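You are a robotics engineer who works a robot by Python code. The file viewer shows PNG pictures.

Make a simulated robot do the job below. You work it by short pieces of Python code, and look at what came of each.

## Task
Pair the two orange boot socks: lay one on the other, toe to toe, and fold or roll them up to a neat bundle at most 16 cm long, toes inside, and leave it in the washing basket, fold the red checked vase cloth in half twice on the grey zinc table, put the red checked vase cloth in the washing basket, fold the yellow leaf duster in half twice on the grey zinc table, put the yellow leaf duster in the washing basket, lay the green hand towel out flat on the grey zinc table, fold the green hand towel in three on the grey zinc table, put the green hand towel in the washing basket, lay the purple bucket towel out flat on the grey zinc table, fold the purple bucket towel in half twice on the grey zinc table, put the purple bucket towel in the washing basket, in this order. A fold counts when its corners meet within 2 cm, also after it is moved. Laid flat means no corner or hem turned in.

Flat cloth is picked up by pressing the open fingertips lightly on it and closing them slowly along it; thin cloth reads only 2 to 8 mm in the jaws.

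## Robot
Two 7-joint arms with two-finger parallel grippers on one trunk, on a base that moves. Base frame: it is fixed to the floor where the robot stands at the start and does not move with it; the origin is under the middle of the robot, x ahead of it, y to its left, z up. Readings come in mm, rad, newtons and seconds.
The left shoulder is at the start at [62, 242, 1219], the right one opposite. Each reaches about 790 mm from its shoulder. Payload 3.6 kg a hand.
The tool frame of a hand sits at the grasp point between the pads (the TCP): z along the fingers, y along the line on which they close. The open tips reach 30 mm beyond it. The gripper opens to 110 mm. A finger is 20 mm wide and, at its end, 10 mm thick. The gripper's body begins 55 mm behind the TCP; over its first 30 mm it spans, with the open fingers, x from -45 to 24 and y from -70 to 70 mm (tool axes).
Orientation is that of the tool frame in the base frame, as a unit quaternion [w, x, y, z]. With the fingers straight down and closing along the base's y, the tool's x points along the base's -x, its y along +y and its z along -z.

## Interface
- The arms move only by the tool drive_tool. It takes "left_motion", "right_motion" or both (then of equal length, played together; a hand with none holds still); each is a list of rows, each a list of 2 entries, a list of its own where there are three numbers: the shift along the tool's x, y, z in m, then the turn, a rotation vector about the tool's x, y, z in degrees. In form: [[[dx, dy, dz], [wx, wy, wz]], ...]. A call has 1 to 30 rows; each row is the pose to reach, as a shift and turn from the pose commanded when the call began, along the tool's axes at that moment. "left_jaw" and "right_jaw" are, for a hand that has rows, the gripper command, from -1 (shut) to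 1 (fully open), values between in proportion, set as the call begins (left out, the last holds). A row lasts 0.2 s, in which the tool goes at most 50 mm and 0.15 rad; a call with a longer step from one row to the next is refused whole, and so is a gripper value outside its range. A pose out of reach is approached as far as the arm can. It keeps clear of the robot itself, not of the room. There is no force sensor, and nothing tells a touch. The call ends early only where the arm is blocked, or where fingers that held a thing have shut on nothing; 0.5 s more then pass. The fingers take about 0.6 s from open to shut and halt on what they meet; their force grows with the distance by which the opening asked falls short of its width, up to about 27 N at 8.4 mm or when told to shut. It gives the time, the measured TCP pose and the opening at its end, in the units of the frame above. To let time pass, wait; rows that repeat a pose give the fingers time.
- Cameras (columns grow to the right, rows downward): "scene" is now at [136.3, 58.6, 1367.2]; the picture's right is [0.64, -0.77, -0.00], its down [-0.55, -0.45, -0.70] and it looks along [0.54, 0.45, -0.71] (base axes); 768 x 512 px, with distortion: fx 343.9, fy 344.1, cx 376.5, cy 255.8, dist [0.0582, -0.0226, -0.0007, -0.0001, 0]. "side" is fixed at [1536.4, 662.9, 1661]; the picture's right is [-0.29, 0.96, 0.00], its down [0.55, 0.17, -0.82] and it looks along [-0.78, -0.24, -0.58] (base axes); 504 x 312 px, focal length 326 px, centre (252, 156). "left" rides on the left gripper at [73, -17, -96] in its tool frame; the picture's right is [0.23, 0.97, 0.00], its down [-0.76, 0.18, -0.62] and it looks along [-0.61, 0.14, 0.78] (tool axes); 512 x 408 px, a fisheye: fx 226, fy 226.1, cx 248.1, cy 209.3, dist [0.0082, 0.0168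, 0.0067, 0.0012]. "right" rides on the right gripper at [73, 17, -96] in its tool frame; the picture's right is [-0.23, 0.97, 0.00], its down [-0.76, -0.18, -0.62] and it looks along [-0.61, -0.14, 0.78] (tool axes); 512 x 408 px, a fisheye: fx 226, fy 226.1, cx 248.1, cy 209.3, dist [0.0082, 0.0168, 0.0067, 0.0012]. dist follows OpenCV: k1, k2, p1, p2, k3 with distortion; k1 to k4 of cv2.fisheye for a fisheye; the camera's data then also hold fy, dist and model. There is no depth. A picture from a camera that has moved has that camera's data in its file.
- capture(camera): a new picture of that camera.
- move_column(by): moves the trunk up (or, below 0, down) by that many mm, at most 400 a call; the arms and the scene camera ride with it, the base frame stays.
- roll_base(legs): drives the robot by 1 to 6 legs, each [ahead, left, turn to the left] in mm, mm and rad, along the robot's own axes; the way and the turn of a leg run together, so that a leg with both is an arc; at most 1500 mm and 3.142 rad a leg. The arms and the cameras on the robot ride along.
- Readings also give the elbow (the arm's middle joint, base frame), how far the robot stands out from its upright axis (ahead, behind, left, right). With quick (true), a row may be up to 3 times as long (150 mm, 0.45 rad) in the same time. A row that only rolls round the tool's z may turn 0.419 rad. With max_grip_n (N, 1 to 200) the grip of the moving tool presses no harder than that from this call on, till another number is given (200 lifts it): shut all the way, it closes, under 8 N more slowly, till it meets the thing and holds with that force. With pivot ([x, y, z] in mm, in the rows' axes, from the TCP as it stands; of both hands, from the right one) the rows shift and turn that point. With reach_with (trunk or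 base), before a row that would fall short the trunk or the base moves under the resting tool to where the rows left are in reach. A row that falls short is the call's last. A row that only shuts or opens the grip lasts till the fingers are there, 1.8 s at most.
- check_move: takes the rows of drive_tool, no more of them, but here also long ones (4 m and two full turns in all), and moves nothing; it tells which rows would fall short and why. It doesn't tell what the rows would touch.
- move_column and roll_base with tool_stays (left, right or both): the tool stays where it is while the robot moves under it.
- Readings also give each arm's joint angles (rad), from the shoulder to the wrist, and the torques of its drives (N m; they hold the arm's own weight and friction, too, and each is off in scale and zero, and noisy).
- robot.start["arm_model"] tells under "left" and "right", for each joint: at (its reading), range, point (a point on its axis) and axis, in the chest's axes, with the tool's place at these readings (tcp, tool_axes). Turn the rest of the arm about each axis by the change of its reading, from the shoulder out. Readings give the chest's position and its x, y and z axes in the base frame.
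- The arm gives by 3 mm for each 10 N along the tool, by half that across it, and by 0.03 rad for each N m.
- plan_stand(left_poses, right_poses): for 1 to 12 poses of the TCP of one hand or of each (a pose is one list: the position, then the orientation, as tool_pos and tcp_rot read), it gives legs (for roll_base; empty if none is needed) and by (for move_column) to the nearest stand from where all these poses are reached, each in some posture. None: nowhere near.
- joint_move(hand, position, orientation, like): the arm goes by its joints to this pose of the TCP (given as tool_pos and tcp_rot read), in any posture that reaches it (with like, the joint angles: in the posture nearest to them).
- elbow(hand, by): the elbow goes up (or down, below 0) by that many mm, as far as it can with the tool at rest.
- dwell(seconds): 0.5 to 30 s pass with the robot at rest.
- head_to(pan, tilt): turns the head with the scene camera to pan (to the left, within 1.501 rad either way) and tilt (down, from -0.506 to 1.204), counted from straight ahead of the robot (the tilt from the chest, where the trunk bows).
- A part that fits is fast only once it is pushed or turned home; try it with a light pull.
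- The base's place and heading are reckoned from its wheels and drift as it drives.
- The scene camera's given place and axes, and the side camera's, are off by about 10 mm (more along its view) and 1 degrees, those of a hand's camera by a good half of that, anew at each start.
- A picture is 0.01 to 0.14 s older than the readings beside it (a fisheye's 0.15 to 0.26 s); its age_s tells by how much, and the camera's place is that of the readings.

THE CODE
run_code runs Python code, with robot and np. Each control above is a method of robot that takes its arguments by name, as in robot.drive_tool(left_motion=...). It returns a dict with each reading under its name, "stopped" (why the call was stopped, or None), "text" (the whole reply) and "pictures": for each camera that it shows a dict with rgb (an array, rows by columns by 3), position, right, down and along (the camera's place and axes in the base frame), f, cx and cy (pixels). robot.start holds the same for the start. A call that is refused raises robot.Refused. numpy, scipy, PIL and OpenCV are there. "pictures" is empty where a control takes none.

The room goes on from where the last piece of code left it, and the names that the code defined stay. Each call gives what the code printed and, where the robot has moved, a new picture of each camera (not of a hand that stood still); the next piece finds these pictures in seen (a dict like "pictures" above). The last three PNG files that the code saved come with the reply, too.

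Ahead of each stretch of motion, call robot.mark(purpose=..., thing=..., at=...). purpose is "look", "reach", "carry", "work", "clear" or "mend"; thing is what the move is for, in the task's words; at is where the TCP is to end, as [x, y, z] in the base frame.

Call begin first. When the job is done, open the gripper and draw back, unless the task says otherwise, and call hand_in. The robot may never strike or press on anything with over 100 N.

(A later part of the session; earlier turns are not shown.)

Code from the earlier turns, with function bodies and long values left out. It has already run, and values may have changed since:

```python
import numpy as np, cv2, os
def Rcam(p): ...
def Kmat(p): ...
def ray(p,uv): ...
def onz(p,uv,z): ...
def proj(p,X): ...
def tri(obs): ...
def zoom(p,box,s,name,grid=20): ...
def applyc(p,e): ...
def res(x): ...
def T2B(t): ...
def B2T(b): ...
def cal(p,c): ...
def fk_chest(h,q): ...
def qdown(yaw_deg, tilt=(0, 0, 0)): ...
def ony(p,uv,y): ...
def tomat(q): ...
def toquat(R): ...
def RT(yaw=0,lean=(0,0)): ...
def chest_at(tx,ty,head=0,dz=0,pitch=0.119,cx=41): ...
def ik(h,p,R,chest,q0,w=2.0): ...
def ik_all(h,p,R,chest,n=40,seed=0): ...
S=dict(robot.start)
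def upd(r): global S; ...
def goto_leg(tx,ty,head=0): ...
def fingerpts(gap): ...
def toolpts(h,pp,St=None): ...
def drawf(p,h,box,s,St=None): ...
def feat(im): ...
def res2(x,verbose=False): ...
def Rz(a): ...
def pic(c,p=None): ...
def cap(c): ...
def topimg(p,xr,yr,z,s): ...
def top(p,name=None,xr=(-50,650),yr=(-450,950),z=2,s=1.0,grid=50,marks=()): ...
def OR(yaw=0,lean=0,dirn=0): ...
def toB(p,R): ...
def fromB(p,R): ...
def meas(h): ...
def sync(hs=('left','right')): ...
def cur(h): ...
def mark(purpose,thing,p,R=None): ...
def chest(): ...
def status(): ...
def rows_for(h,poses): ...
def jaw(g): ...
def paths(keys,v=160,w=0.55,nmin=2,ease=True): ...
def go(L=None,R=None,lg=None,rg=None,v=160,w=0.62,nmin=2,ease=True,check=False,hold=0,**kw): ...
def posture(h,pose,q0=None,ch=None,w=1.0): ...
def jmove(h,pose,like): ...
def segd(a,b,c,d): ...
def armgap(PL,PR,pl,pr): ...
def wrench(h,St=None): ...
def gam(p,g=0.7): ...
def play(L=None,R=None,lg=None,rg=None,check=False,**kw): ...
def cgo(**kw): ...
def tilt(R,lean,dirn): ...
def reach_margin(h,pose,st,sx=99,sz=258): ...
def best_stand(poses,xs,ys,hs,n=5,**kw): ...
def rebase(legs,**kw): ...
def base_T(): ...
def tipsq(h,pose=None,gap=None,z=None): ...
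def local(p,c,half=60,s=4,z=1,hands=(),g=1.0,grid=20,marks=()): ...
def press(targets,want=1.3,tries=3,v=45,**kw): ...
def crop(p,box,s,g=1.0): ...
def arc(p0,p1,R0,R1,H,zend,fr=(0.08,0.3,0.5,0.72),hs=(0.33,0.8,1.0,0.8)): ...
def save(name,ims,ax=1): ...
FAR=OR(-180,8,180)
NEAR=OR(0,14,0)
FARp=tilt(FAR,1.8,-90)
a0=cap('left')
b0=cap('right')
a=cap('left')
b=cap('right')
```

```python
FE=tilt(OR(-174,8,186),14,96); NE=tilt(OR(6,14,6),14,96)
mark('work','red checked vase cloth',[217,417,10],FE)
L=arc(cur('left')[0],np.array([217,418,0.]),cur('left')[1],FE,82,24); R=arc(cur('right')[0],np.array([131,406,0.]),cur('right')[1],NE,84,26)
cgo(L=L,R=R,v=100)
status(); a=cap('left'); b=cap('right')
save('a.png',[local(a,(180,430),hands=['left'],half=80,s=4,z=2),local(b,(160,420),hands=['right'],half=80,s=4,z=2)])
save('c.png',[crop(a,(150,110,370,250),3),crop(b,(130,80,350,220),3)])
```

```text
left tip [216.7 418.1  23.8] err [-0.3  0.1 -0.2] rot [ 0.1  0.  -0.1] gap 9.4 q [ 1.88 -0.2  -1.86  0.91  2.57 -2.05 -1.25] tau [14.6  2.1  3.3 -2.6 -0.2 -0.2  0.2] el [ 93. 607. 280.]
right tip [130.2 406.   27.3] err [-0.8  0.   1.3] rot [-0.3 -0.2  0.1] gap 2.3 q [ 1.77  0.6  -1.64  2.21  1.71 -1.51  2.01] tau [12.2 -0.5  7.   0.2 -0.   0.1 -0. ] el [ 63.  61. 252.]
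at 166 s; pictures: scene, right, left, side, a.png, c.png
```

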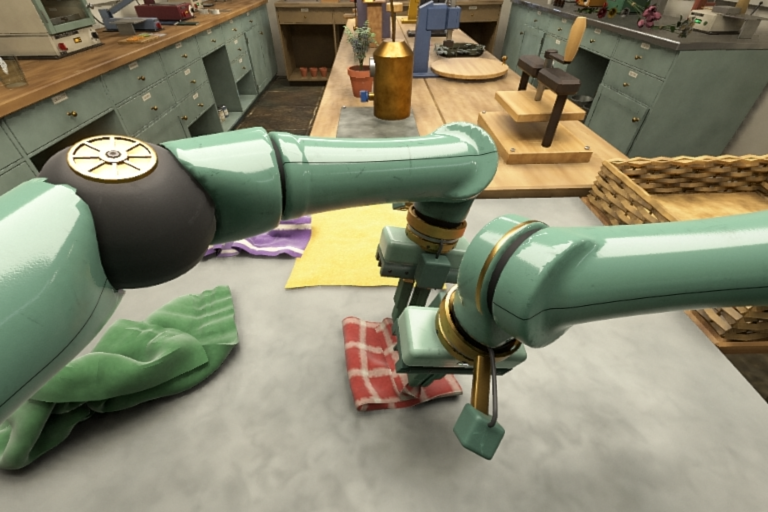

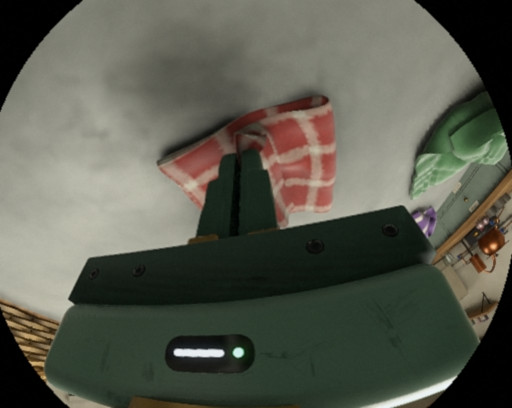

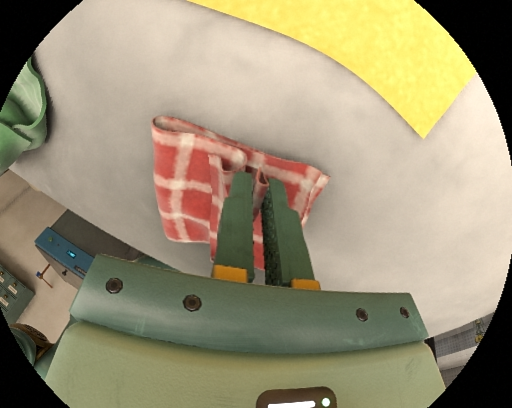

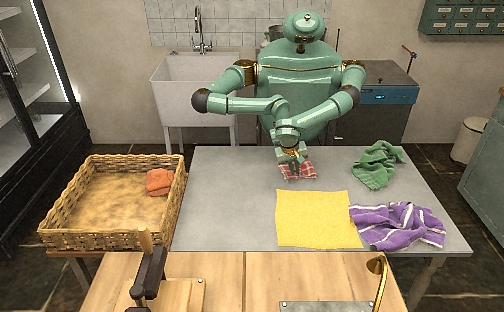

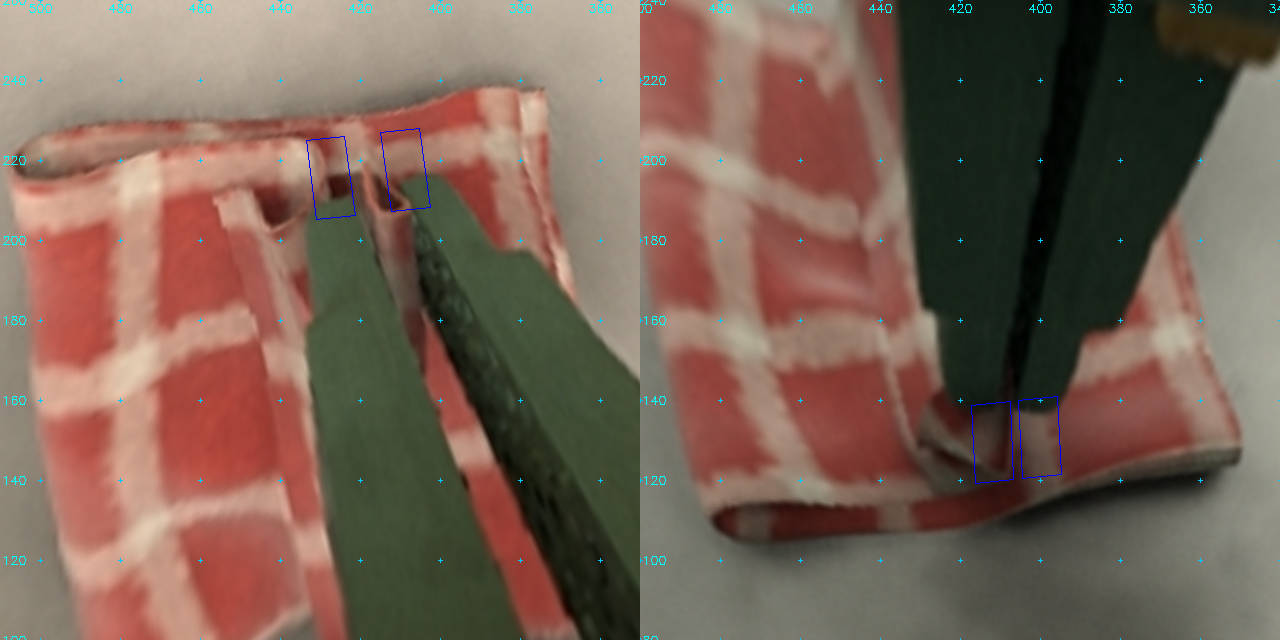

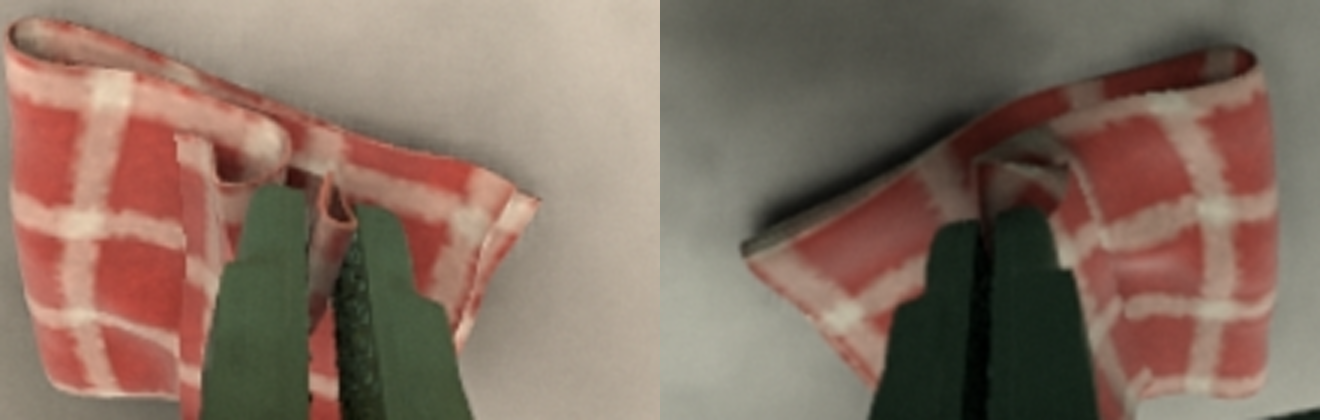

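```python
cgo(L=[([218,412,12],FE)],R=[([132,399,13],NE)],v=45)
play(L=[([218,412,14],FE)],R=[([132,399,15],NE)],lg=20,rg=14,max_grip_n=200)
FW=tilt(OR(-174,8,186),2.5,-84); NW=tilt(OR(6,14,6),2.5,-84)
cgo(L=[([219,409,36],FE),([216,450,48],FW)],R=[([133,396,38],NE),([128,440,50],NW)],v=[70,110])
status(); a=cap('left'); b=cap('right')
save('a.png',[local(a,(180,430),hands=['left'],half=80,s=4,z=8),local(b,(160,420),hands=['right'],half=80,s=4,z=8)])
save('c.png',[crop(a,(150,100,400,250),2.7),crop(b,(110,70,360,220),2.7)])
```

```text
left tip [215.5 450.4  48.4] err [-0.5  0.4  0.4] rot [-0.  -0.1 -0.3] gap 20.3 q [ 1.85  0.17 -1.63  1.34  2.38 -1.86 -1.28] tau [14.5  0.9  4.5 -0.2  0.   0.2  0.1] el [107. 718. 274.]
right tip [127.1 440.3  51.3] err [-0.9  0.3  1.3] rot [ 0. -0. -0.] gap 14.3 q [ 2.    0.26 -1.75  2.05  1.99 -1.72  2.2 ] tau [12.6  0.8  7.4 -1.5 -0.3 -0.1 -0.1] el [ 93. 160. 319.]
at 169 s; pictures: scene, right, left, side, a.png, c.png
```

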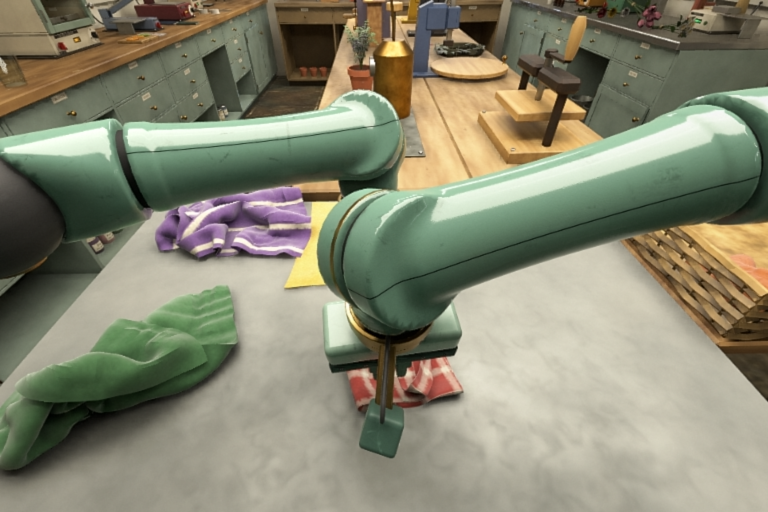

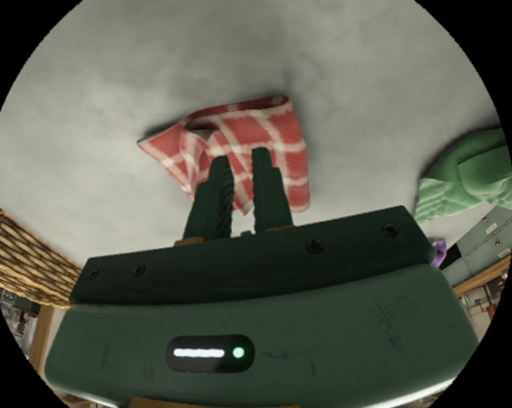

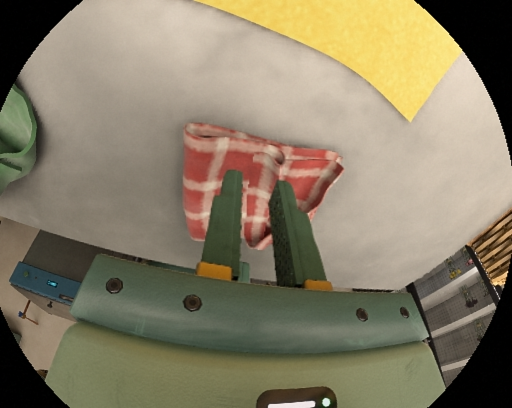

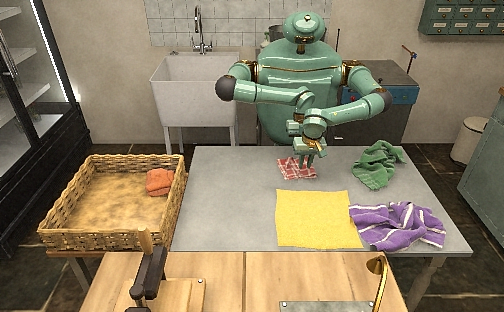

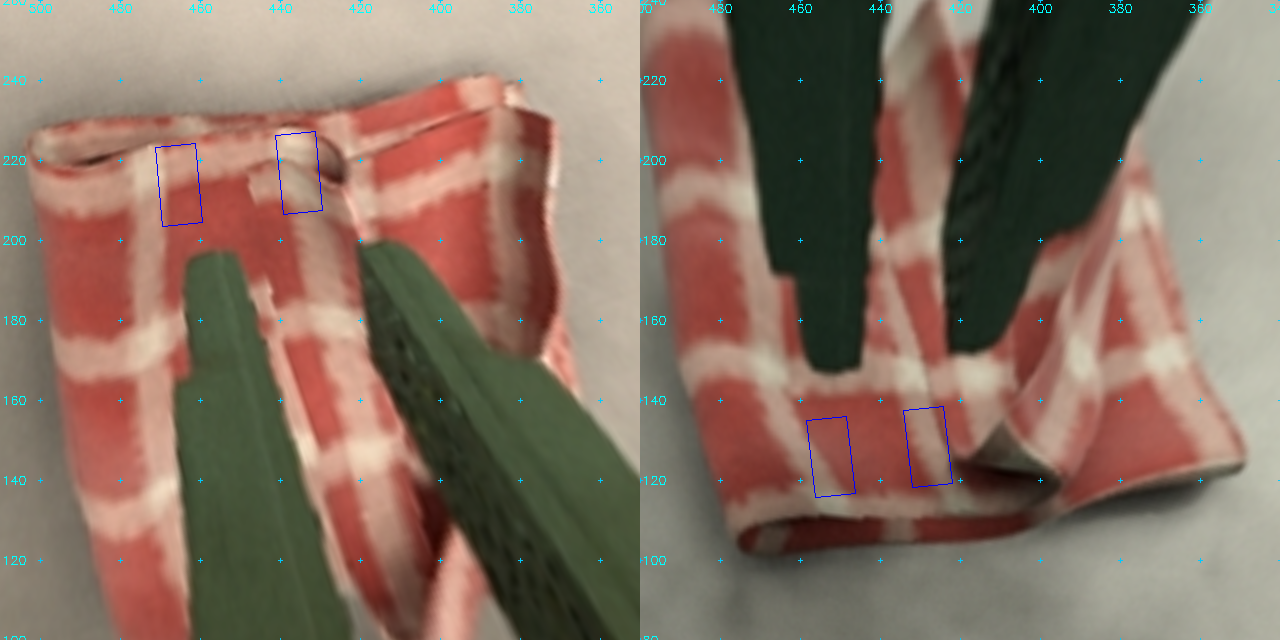

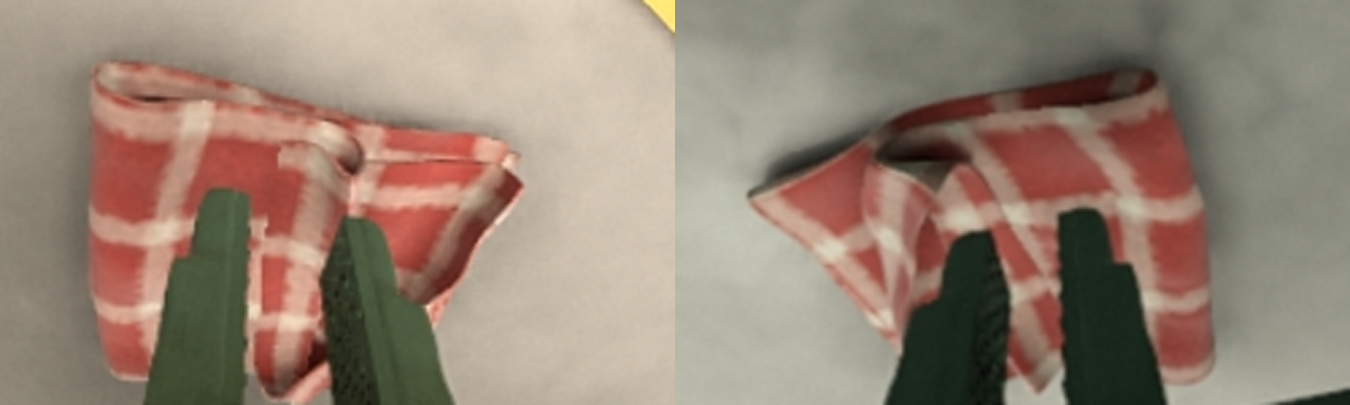

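```python
mark('work','red checked vase cloth',[212,464,7],FW)
cgo(L=[([212,464,28],FW)],R=[([126,443,30],NW)],lg=0,rg=0,v=90)
press({'left':([212,464],6.5,FW),'right':([126,443],7.5,NW)},want=1.4)
pl=cur('left')[0]; pr=cur('right')[0]
a0=cap('left'); b0=cap('right')
play(L=[(pl+[0,0,0.8],FW)],R=[(pr+[0,0,0.8],NW)],lg=40,rg=40,max_grip_n=7)
play(L=[(pl+[0,0,1.5],FW)],R=[(pr+[0,0,1.5],NW)],lg=78,rg=78,max_grip_n=7)
a=cap('left'); b=cap('right'); status()
save('c.png',[np.hstack([crop(a0,(130,110,400,250),2.5),crop(b0,(110,80,380,220),2.5)]),np.hstack([crop(a,(130,110,400,250),2.5),crop(b,(110,80,380,220),2.5)])],0)
```

```text
z {'left': 6.5, 'right': 7.5} give {'left': np.float64(0.2), 'right': np.float64(1.4)}
z {'left': np.float64(5.0), 'right': 7.5} give {'left': np.float64(1.4), 'right': np.float64(1.0)}
left tip [211.8 464.4   8.3] err [-0.2  0.4  1.8] rot [ 0.4 -0.2 -0.3] gap 77.5 q [ 1.76  0.21 -1.64  1.38  2.27 -1.81 -1.3 ] tau [13.4  0.7  3.4  0.4  0.   0.1  0. ] el [106. 731. 249.]
right tip [125.1 443.   10. ] err [-0.9  0.   1. ] rot [ 0. -0. -0.] gap 78.0 q [ 1.9   0.24 -1.79  2.04  1.86 -1.7   2.23] tau [12.6  0.4  7.1 -0.8 -0.4 -0.1 -0. ] el [ 99. 166. 287.]
at 174 s; pictures: scene, right, left, side, c.png
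```

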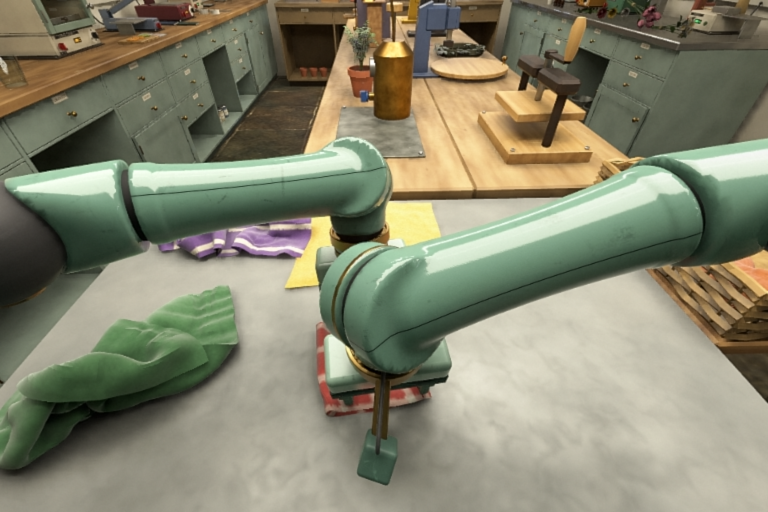

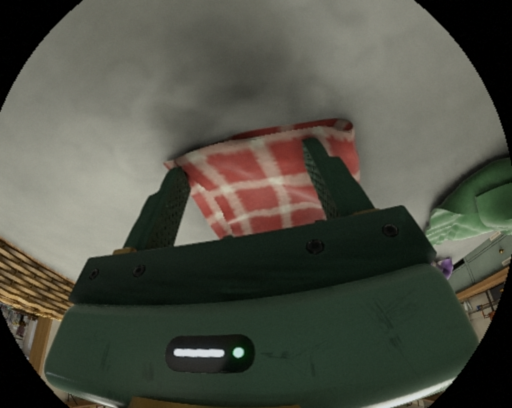

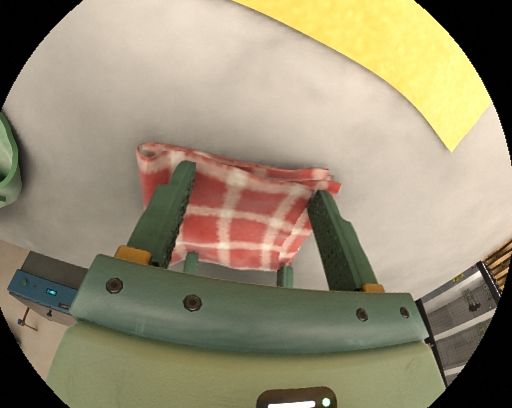

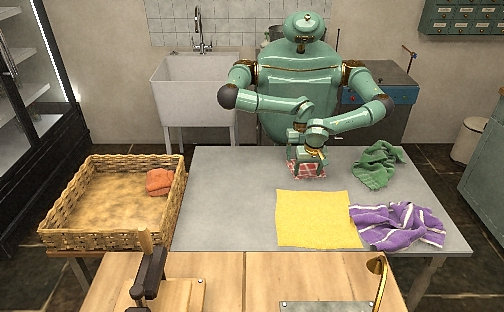

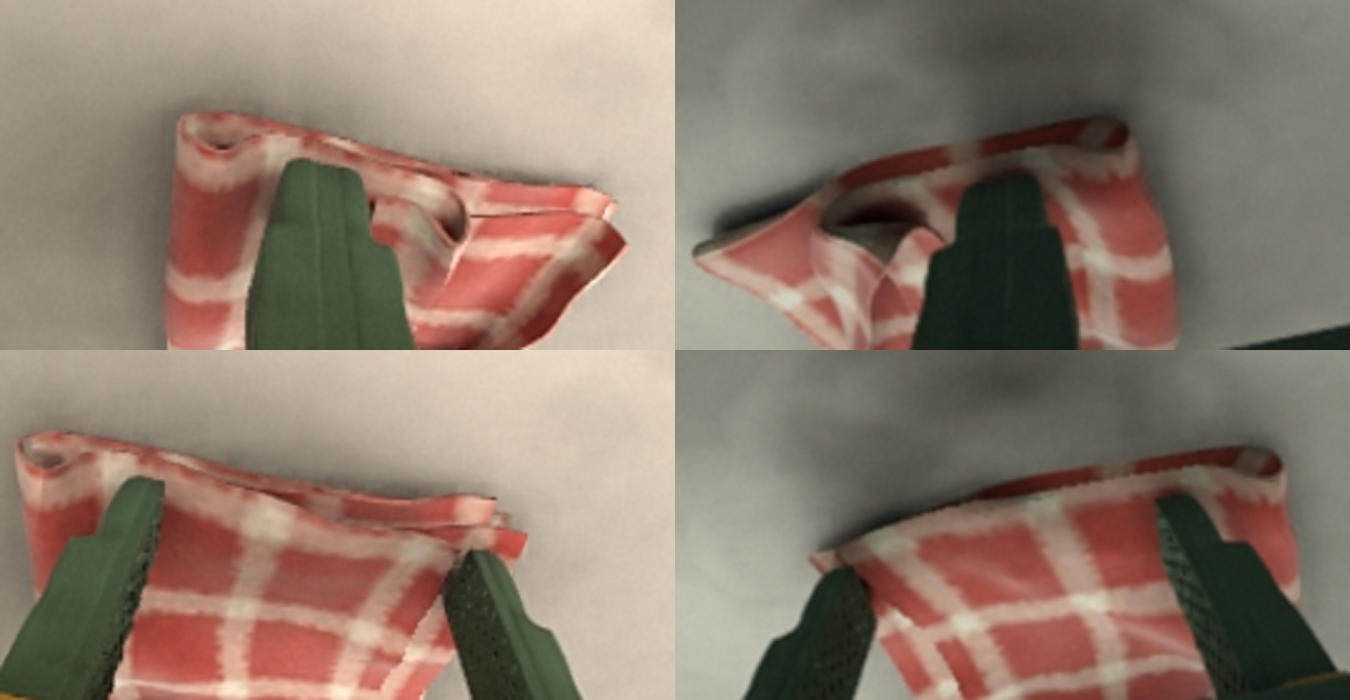

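```python
mark('clear','red checked vase cloth',[240,470,70],FW)
cgo(L=[([213,465,32],FW),([240,470,70],FW)],R=[([125,443,34],NW),([115,455,70],NW)],v=[80,120])
a=cap('left'); b=cap('right'); status()
save('a.png',[local(a,(180,470),half=85,s=4,z=5),local(b,(180,470),half=85,s=4,z=5)])
save('c.png',[crop(a,(180,120,350,240),5)])
```

```text
left tip [239.7 470.   70.1] err [-0.3 -0.   0.1] rot [-0.  -0.  -0.3] gap 77.7 q [ 1.88  0.18 -1.63  1.25  2.44 -1.92 -1.35] tau [15.   0.8  4.8 -0.5  0.   0.1  0.1] el [106. 722. 287.]
right tip [114.2 455.9  71.2] err [-0.8  0.9  1.2] rot [0.  0.1 0.1] gap 78.0 q [ 2.06  0.21 -1.72  2.04  2.06 -1.73  2.24] tau [11.8  0.9  7.3 -2.1 -0.4 -0.1 -0. ] el [ 91. 176. 337.]
at 175 s; pictures: scene, right, left, side, a.png, c.png
```

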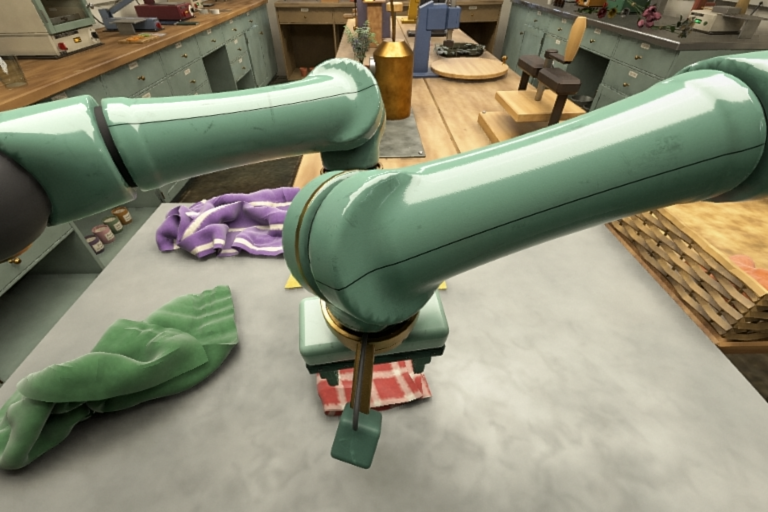

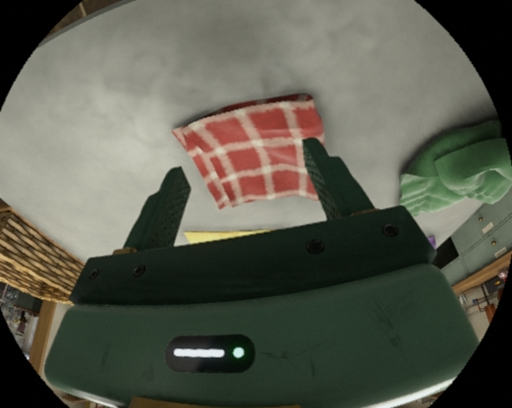

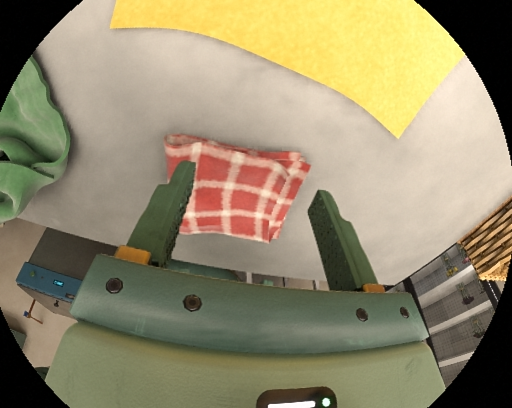

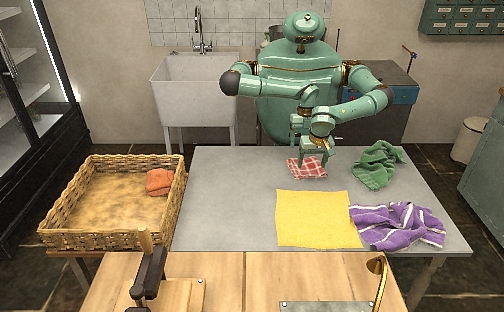

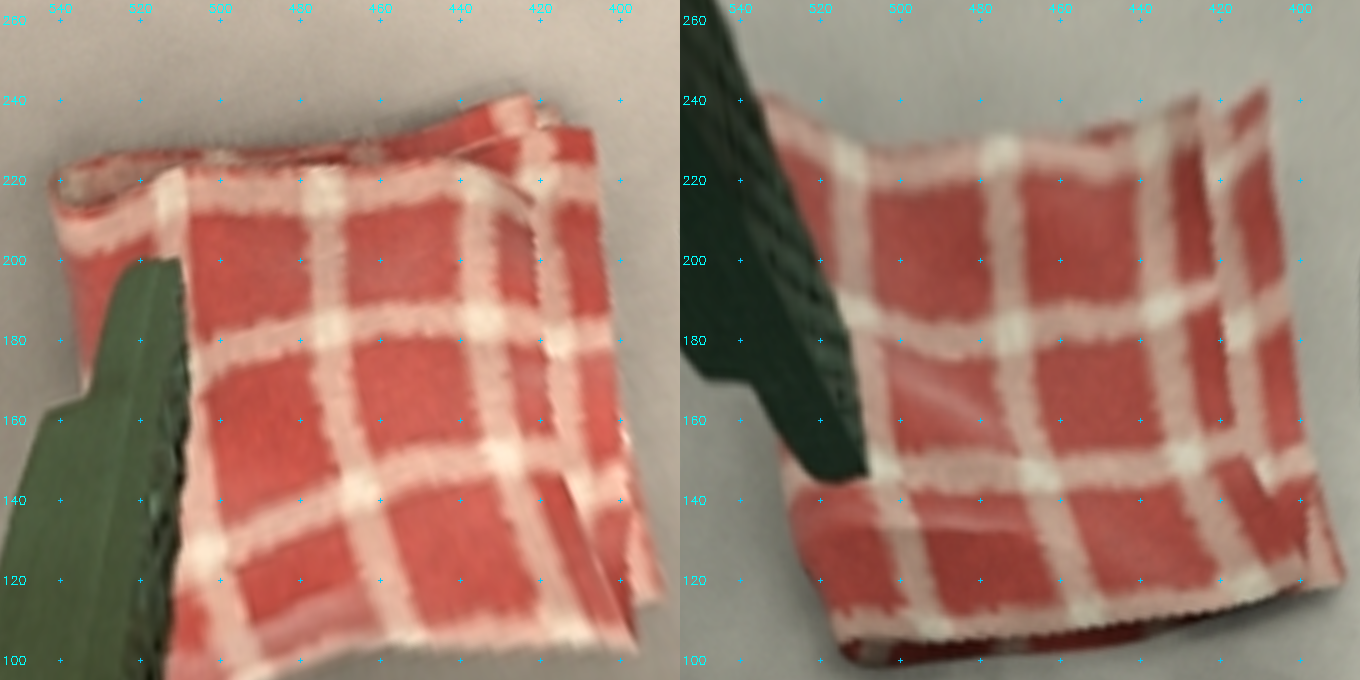

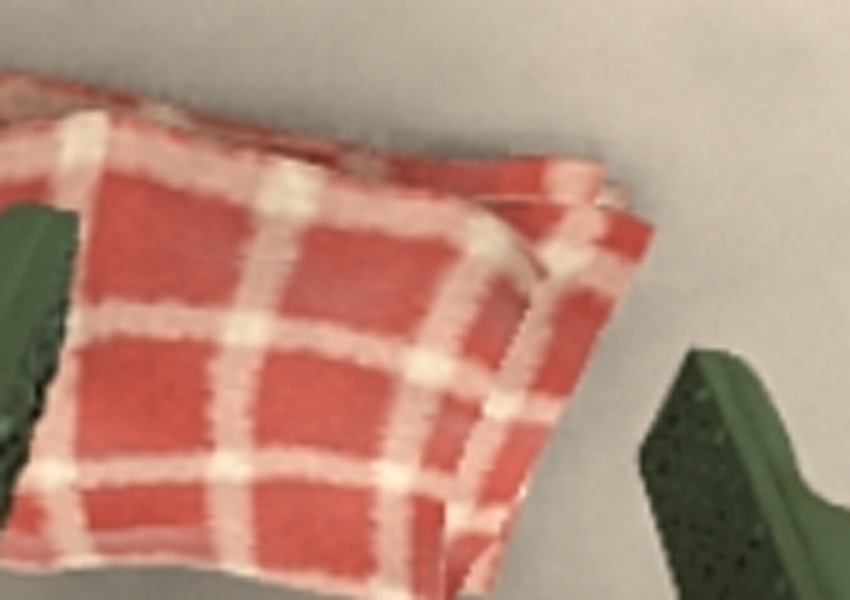

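```python
DW=OR(-135,0.4,-45)
mark('work','red checked vase cloth',[142,505,6],DW)
cgo(L=[([200,490,75],OR(-160,4,186)),([143,505,55],DW),([142,505,28],DW)],R=[([95,370,85],OR(10,10,6)),([85,300,100],OR(14,6,6)),([85,285,100],OR(15,5,6))],lg=0,v=[150,150,90],max_grip_n=200)
press({'left':([142,505],5.2,DW)},want=1.6)
pl=cur('left')[0]; d=np.array([0.707,-0.707,0])
play(L=[(pl+d*12,DW),(pl+d*26,DW),(pl+d*34,DW)],lg=108,max_grip_n=20)
a=cap('left'); status()
save('c.png',[crop(a,(100,90,420,270),3)])
```

```text
z {'left': 5.2} give {'left': np.float64(0.0)}
z {'left': np.float64(3.3)} give {'left': np.float64(1.5)}
left tip [165.9 481.5   5.3] err [-0.1  0.5  2. ] rot [ 0.1  0.1 -0.2] gap 107.9 q [ 1.93  0.28 -1.85  1.75  2.13 -1.56 -0.46] tau [12.1  1.3  3.9 -0.6 -0.2  0.1  0.1] el [101. 756. 296.]
right tip [ 83.9 285.7 100.8] err [-1.1  0.7  0.8] rot [ 0.1 -0.3 -0. ] gap 78.0 q [ 2.08  0.85 -1.64  2.34  2.31 -1.85  1.8 ] tau [10.1 -1.   6.4 -1.8 -0.3  0.1 -0. ] el [  9.  -2. 321.]
at 180 s; pictures: scene, right, left, side, c.png
```

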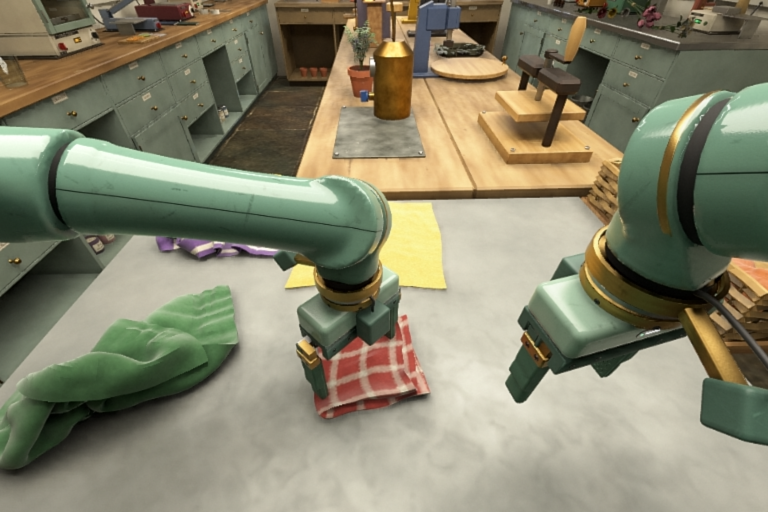

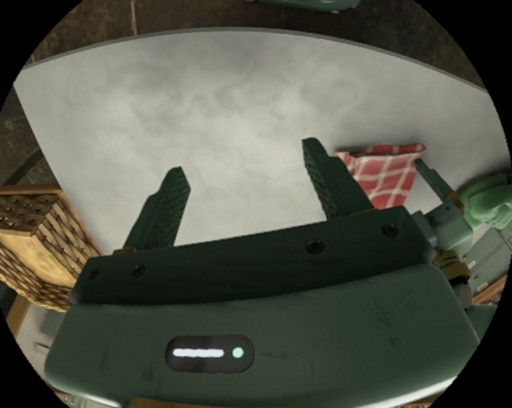

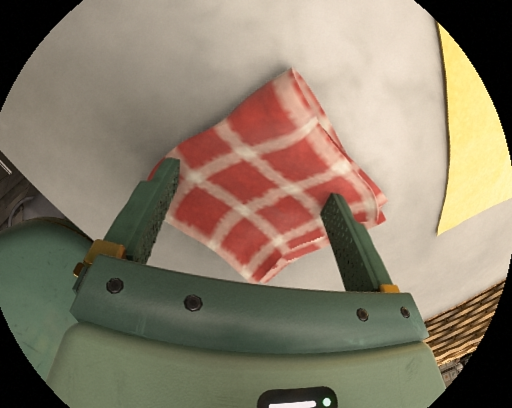

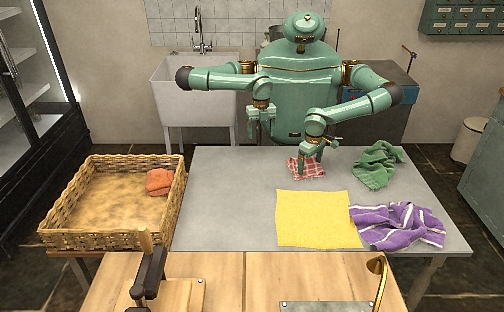

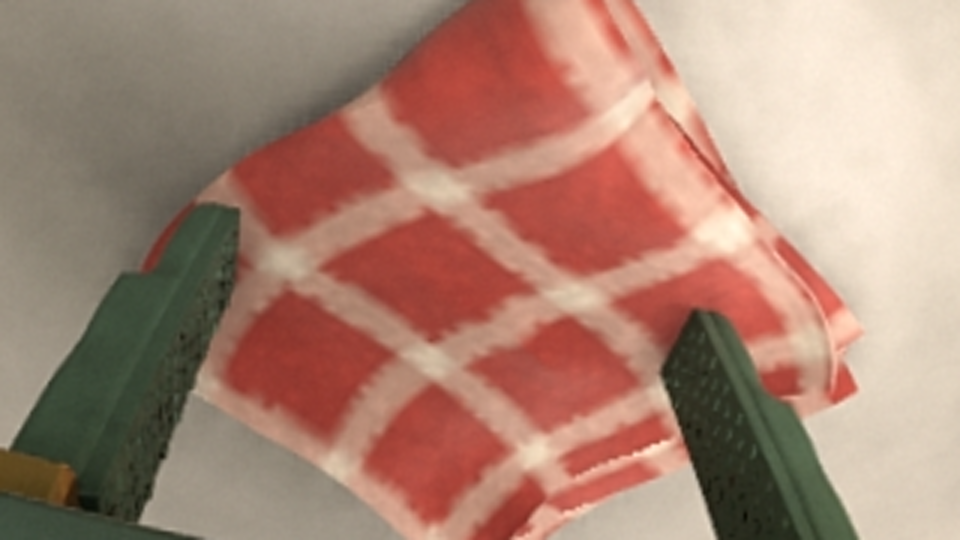

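```python
mark('clear','red checked vase cloth',[190,500,75],DW)
pl=cur('left')[0]
cgo(L=[(pl+[0,0,28],DW),([185,500,75],DW)],v=[80,130])
a=cap('left'); b=cap('right'); sc=cap('scene'); status()
save('a.png',[local(a,(180,470),half=85,s=4,z=5),local(sc,(180,470),half=85,s=4,z=5)])
zoom(a,(290,140,380,210),10,'b.png',grid=10); zoom(sc,(375,295,435,345),12,'c.png',grid=10)
```

```text
left tip [184.6 500.8  74.4] err [-0.4  0.8 -0.6] rot [-0.   0.1 -0.2] gap 108.4 q [ 2.06  0.34 -1.8   1.72  2.33 -1.68 -0.51] tau [13.9  0.8  4.9 -1.2  0.  -0.1  0. ] el [ 90. 773. 335.]
right tip [ 84.3 285.6 100.7] err [-0.7  0.6  0.7] rot [ 0.1 -0.3 -0. ] gap 78.0 q [ 2.08  0.85 -1.64  2.34  2.31 -1.85  1.8 ] tau [10.6 -1.5  6.2 -1.5 -0.2 -0.   0. ] el [  9.  -2. 321.]
at 182 s; pictures: scene, left, side, a.png, b.png, c.png
```

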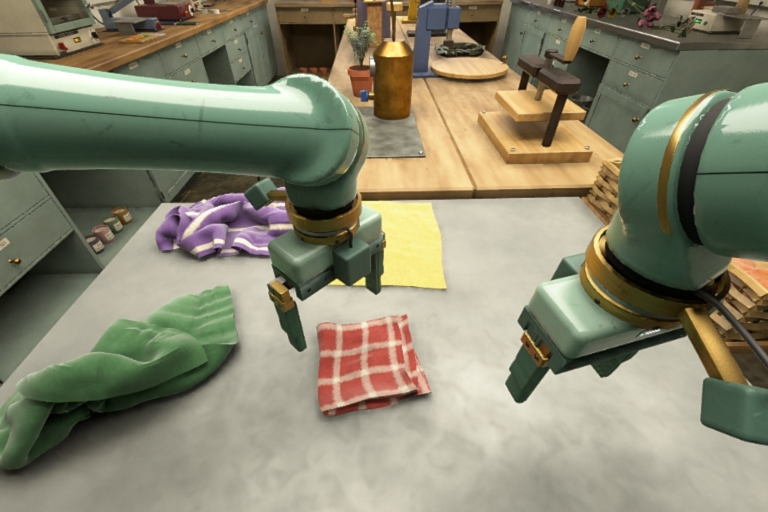

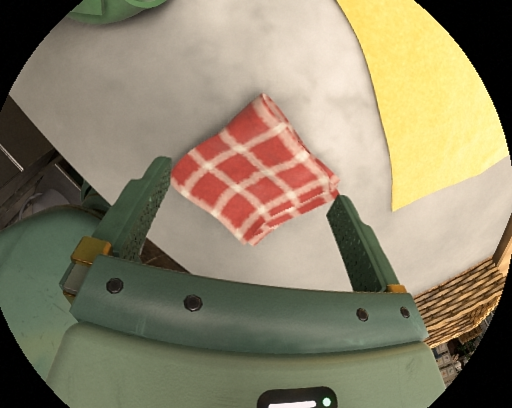

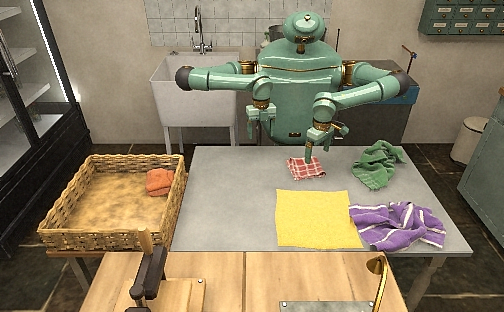

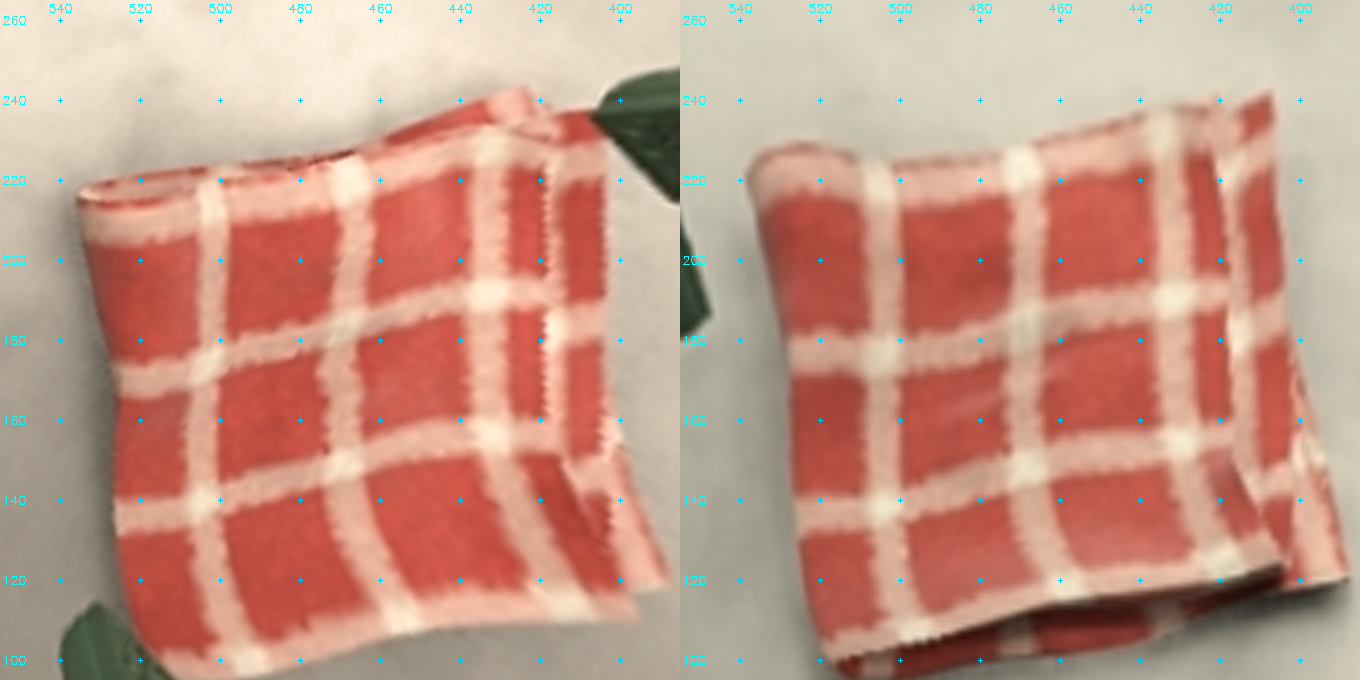

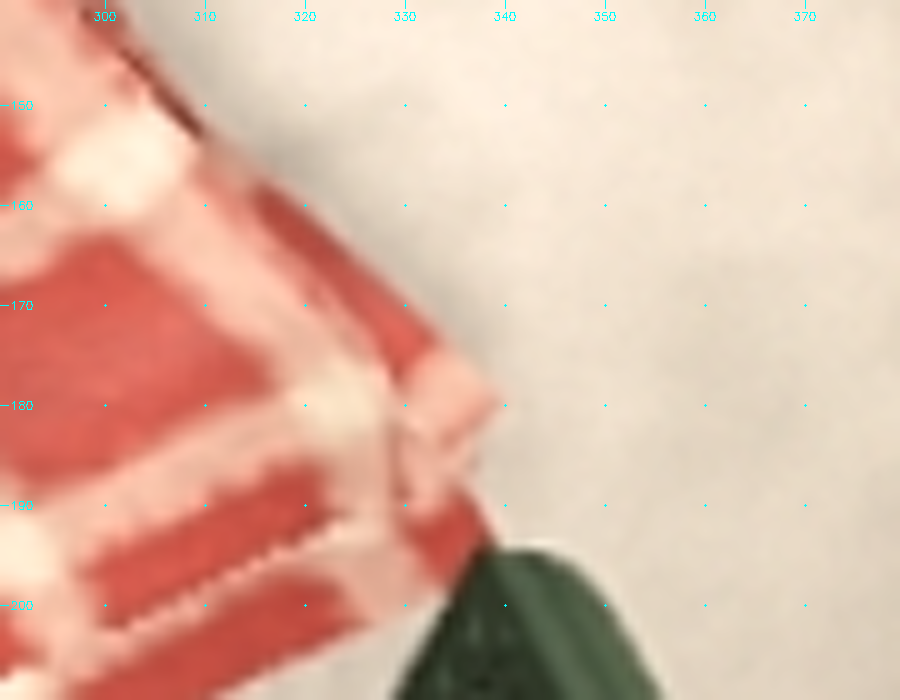

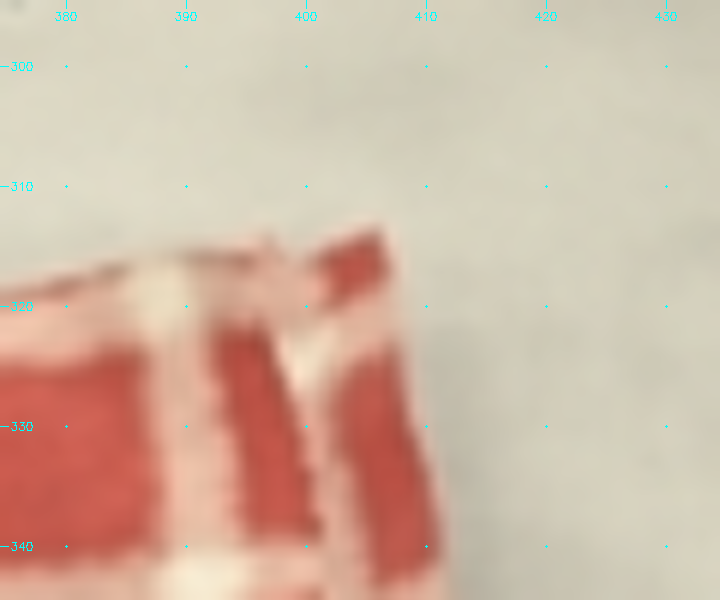

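```python
PK=OR(6,4.4,-84)
mark('reach','red checked vase cloth',[160,510,3],PK)
cgo(L=[([175,590,120],OR(-115)),([150,690,160],OR(-95)),([145,700,165],OR(-92))],R=[([120,400,85],OR(10,4,-30)),([159,507,50],PK),([160,510,24],PK)],rg=42,lg=36,v=[200,200,90],max_grip_n=200)
b=cap('right'); status()
save('a.png',[local(b,(170,490),hands=['right'],half=70,s=4,z=4)])
```

```text
left tip [143.8 701.4 163.8] err [-1.2  1.4 -1.2] rot [-0.1 -0.3  0.2] gap 36.1 q [ 2.49  0.92 -2.02  2.02  2.58 -1.84 -0.02] tau [10.4 -3.1  4.4 -3.4  0.  -0.  -0. ] el [-36. 930. 385.]
right tip [159.4 511.2  25.5] err [-0.6  1.2  1.5] rot [-0.1 -0.3  0.1] gap 42.1 q [ 1.9  -0.02 -1.75  1.49  2.24 -1.78  1.93] tau [14.2  1.3  7.6 -1.3 -0.2 -0.   0. ] el [100. 247. 290.]
at 185 s; pictures: scene, right, left, side, a.png
```

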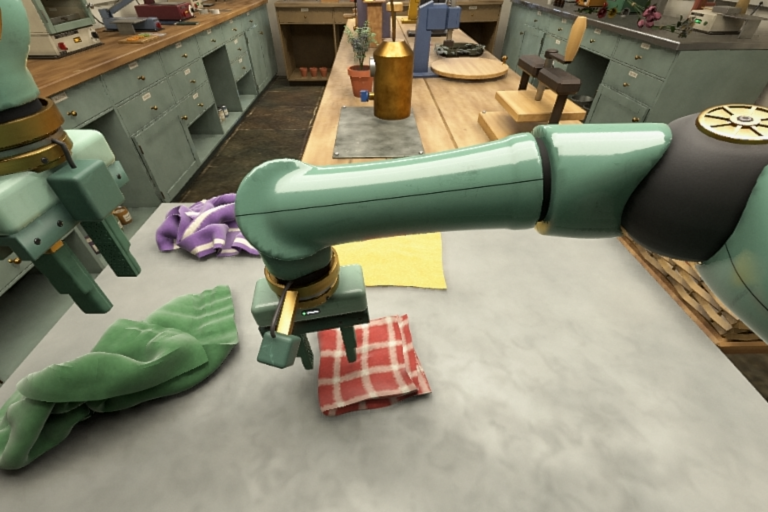

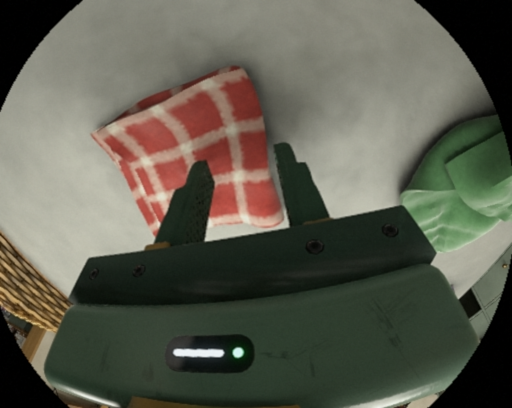

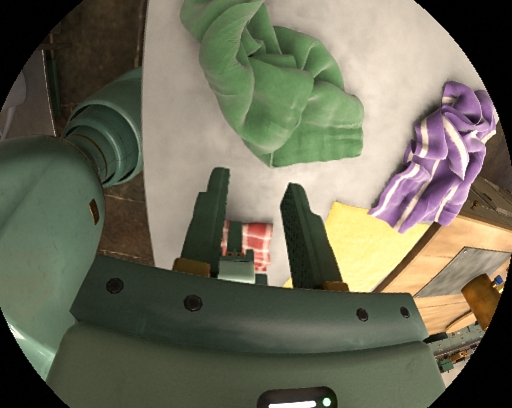

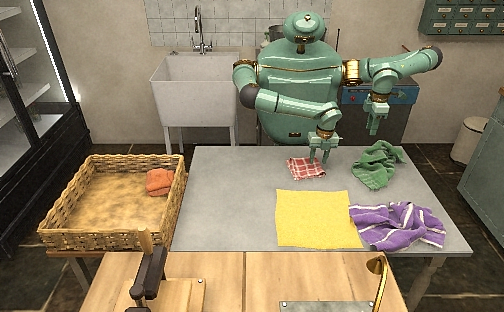

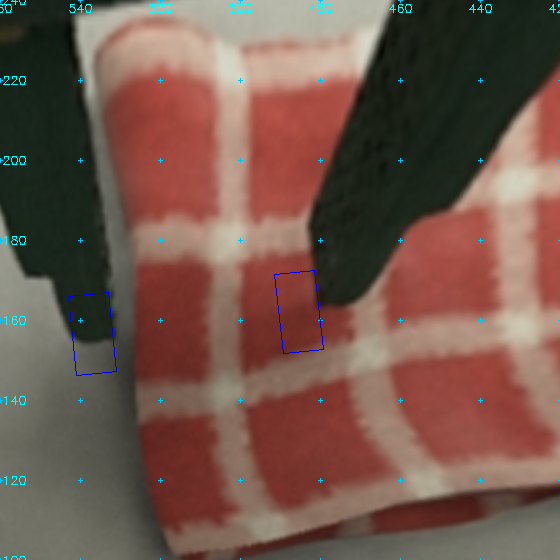

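```python
def press(targets,want=1.6,tries=3,v=45,**kw):
    sync(list(targets))   # free air: take the measured pose as the commanded one
    Z={h:float(t[1]) for h,t in targets.items()}
    def P(h): return [(np.r_[targets[h][0],Z[h]],targets[h][2])] if h in targets else None
    go(L=P('left'),R=P('right'),v=v,**kw)
    for i in range(tries):
        e={h:float(meas(h)[0][2]-Z[h]) for h in Z}; print('z',{h:round(Z[h],1) for h in Z},'give',{h:round(e[h],1) for h in e})
        ch=False
        for h in Z:
            if e[h]<min(0.9,want-0.5): Z[h]-=(want-max(e[h],0))+0.5; ch=True
            elif e[h]>want+1.8: Z[h]+=e[h]-want; ch=True
        if not ch or i==tries-1: break
        play(L=P('left'),R=P('right'))
def pinch(hs,lift=0.8):
    k={('L' if h=='left' else 'R'):[cur(h)] for h in hs}; g={('lg' if h=='left' else 'rg'):0 for h in hs}
    play(**k,**g,max_grip_n=7)
    g0={h:S[h+'_finger_gap'] for h in hs}
    k={('L' if h=='left' else 'R'):[(cur(h)[0]+[0,0,lift],cur(h)[1])] for h in hs}
    play(**k,**g,max_grip_n=22)
    print('gaps',g0,{h:S[h+'_finger_gap'] for h in hs})
press({'right':([160,509],1.8,PK)},want=1.8)
pinch(['right'])
b0=cap('right')
mark('carry','red checked vase cloth',[290,-222,16],OR(0,8,-90))
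cgo(R=[([160,500,40],PK),([165,455,110],OR(5,8,-90)),([175,330,215],OR(0,15,-90))],v=[70,120,170])
b=cap('right'); status()
save('c.png',[crop(b0,(110,40,370,240),2.5),crop(b,(110,40,370,240),2.5)])
save('b.png',[crop(cap('side'),(230,100,330,190),7)])
```

```text
z {'right': 1.8} give {'right': 2.6}
gaps {'right': 13.5} {'right': 11.4}
left tip [144.7 700.8 164. ] err [-0.3  0.8 -1. ] rot [-0.1 -0.3  0.2] gap 36.1 q [ 2.49  0.92 -2.02  2.02  2.58 -1.84 -0.02] tau [10.4 -2.6  4.2 -2.8  0.   0.   0. ] el [-36. 930. 385.]
right tip [175.7 329.  214.1] err [ 0.7 -1.  -0.9] rot [0.2 0.3 0.1] gap 10.7 q [ 2.39  0.36 -1.82  1.63  2.82 -2.21  1.95] tau [14.   0.2  6.4 -3.8 -0.3 -0.2  0. ] el [ 42. 129. 424.]
at 193 s; pictures: scene, right, side, c.png, b.png
```

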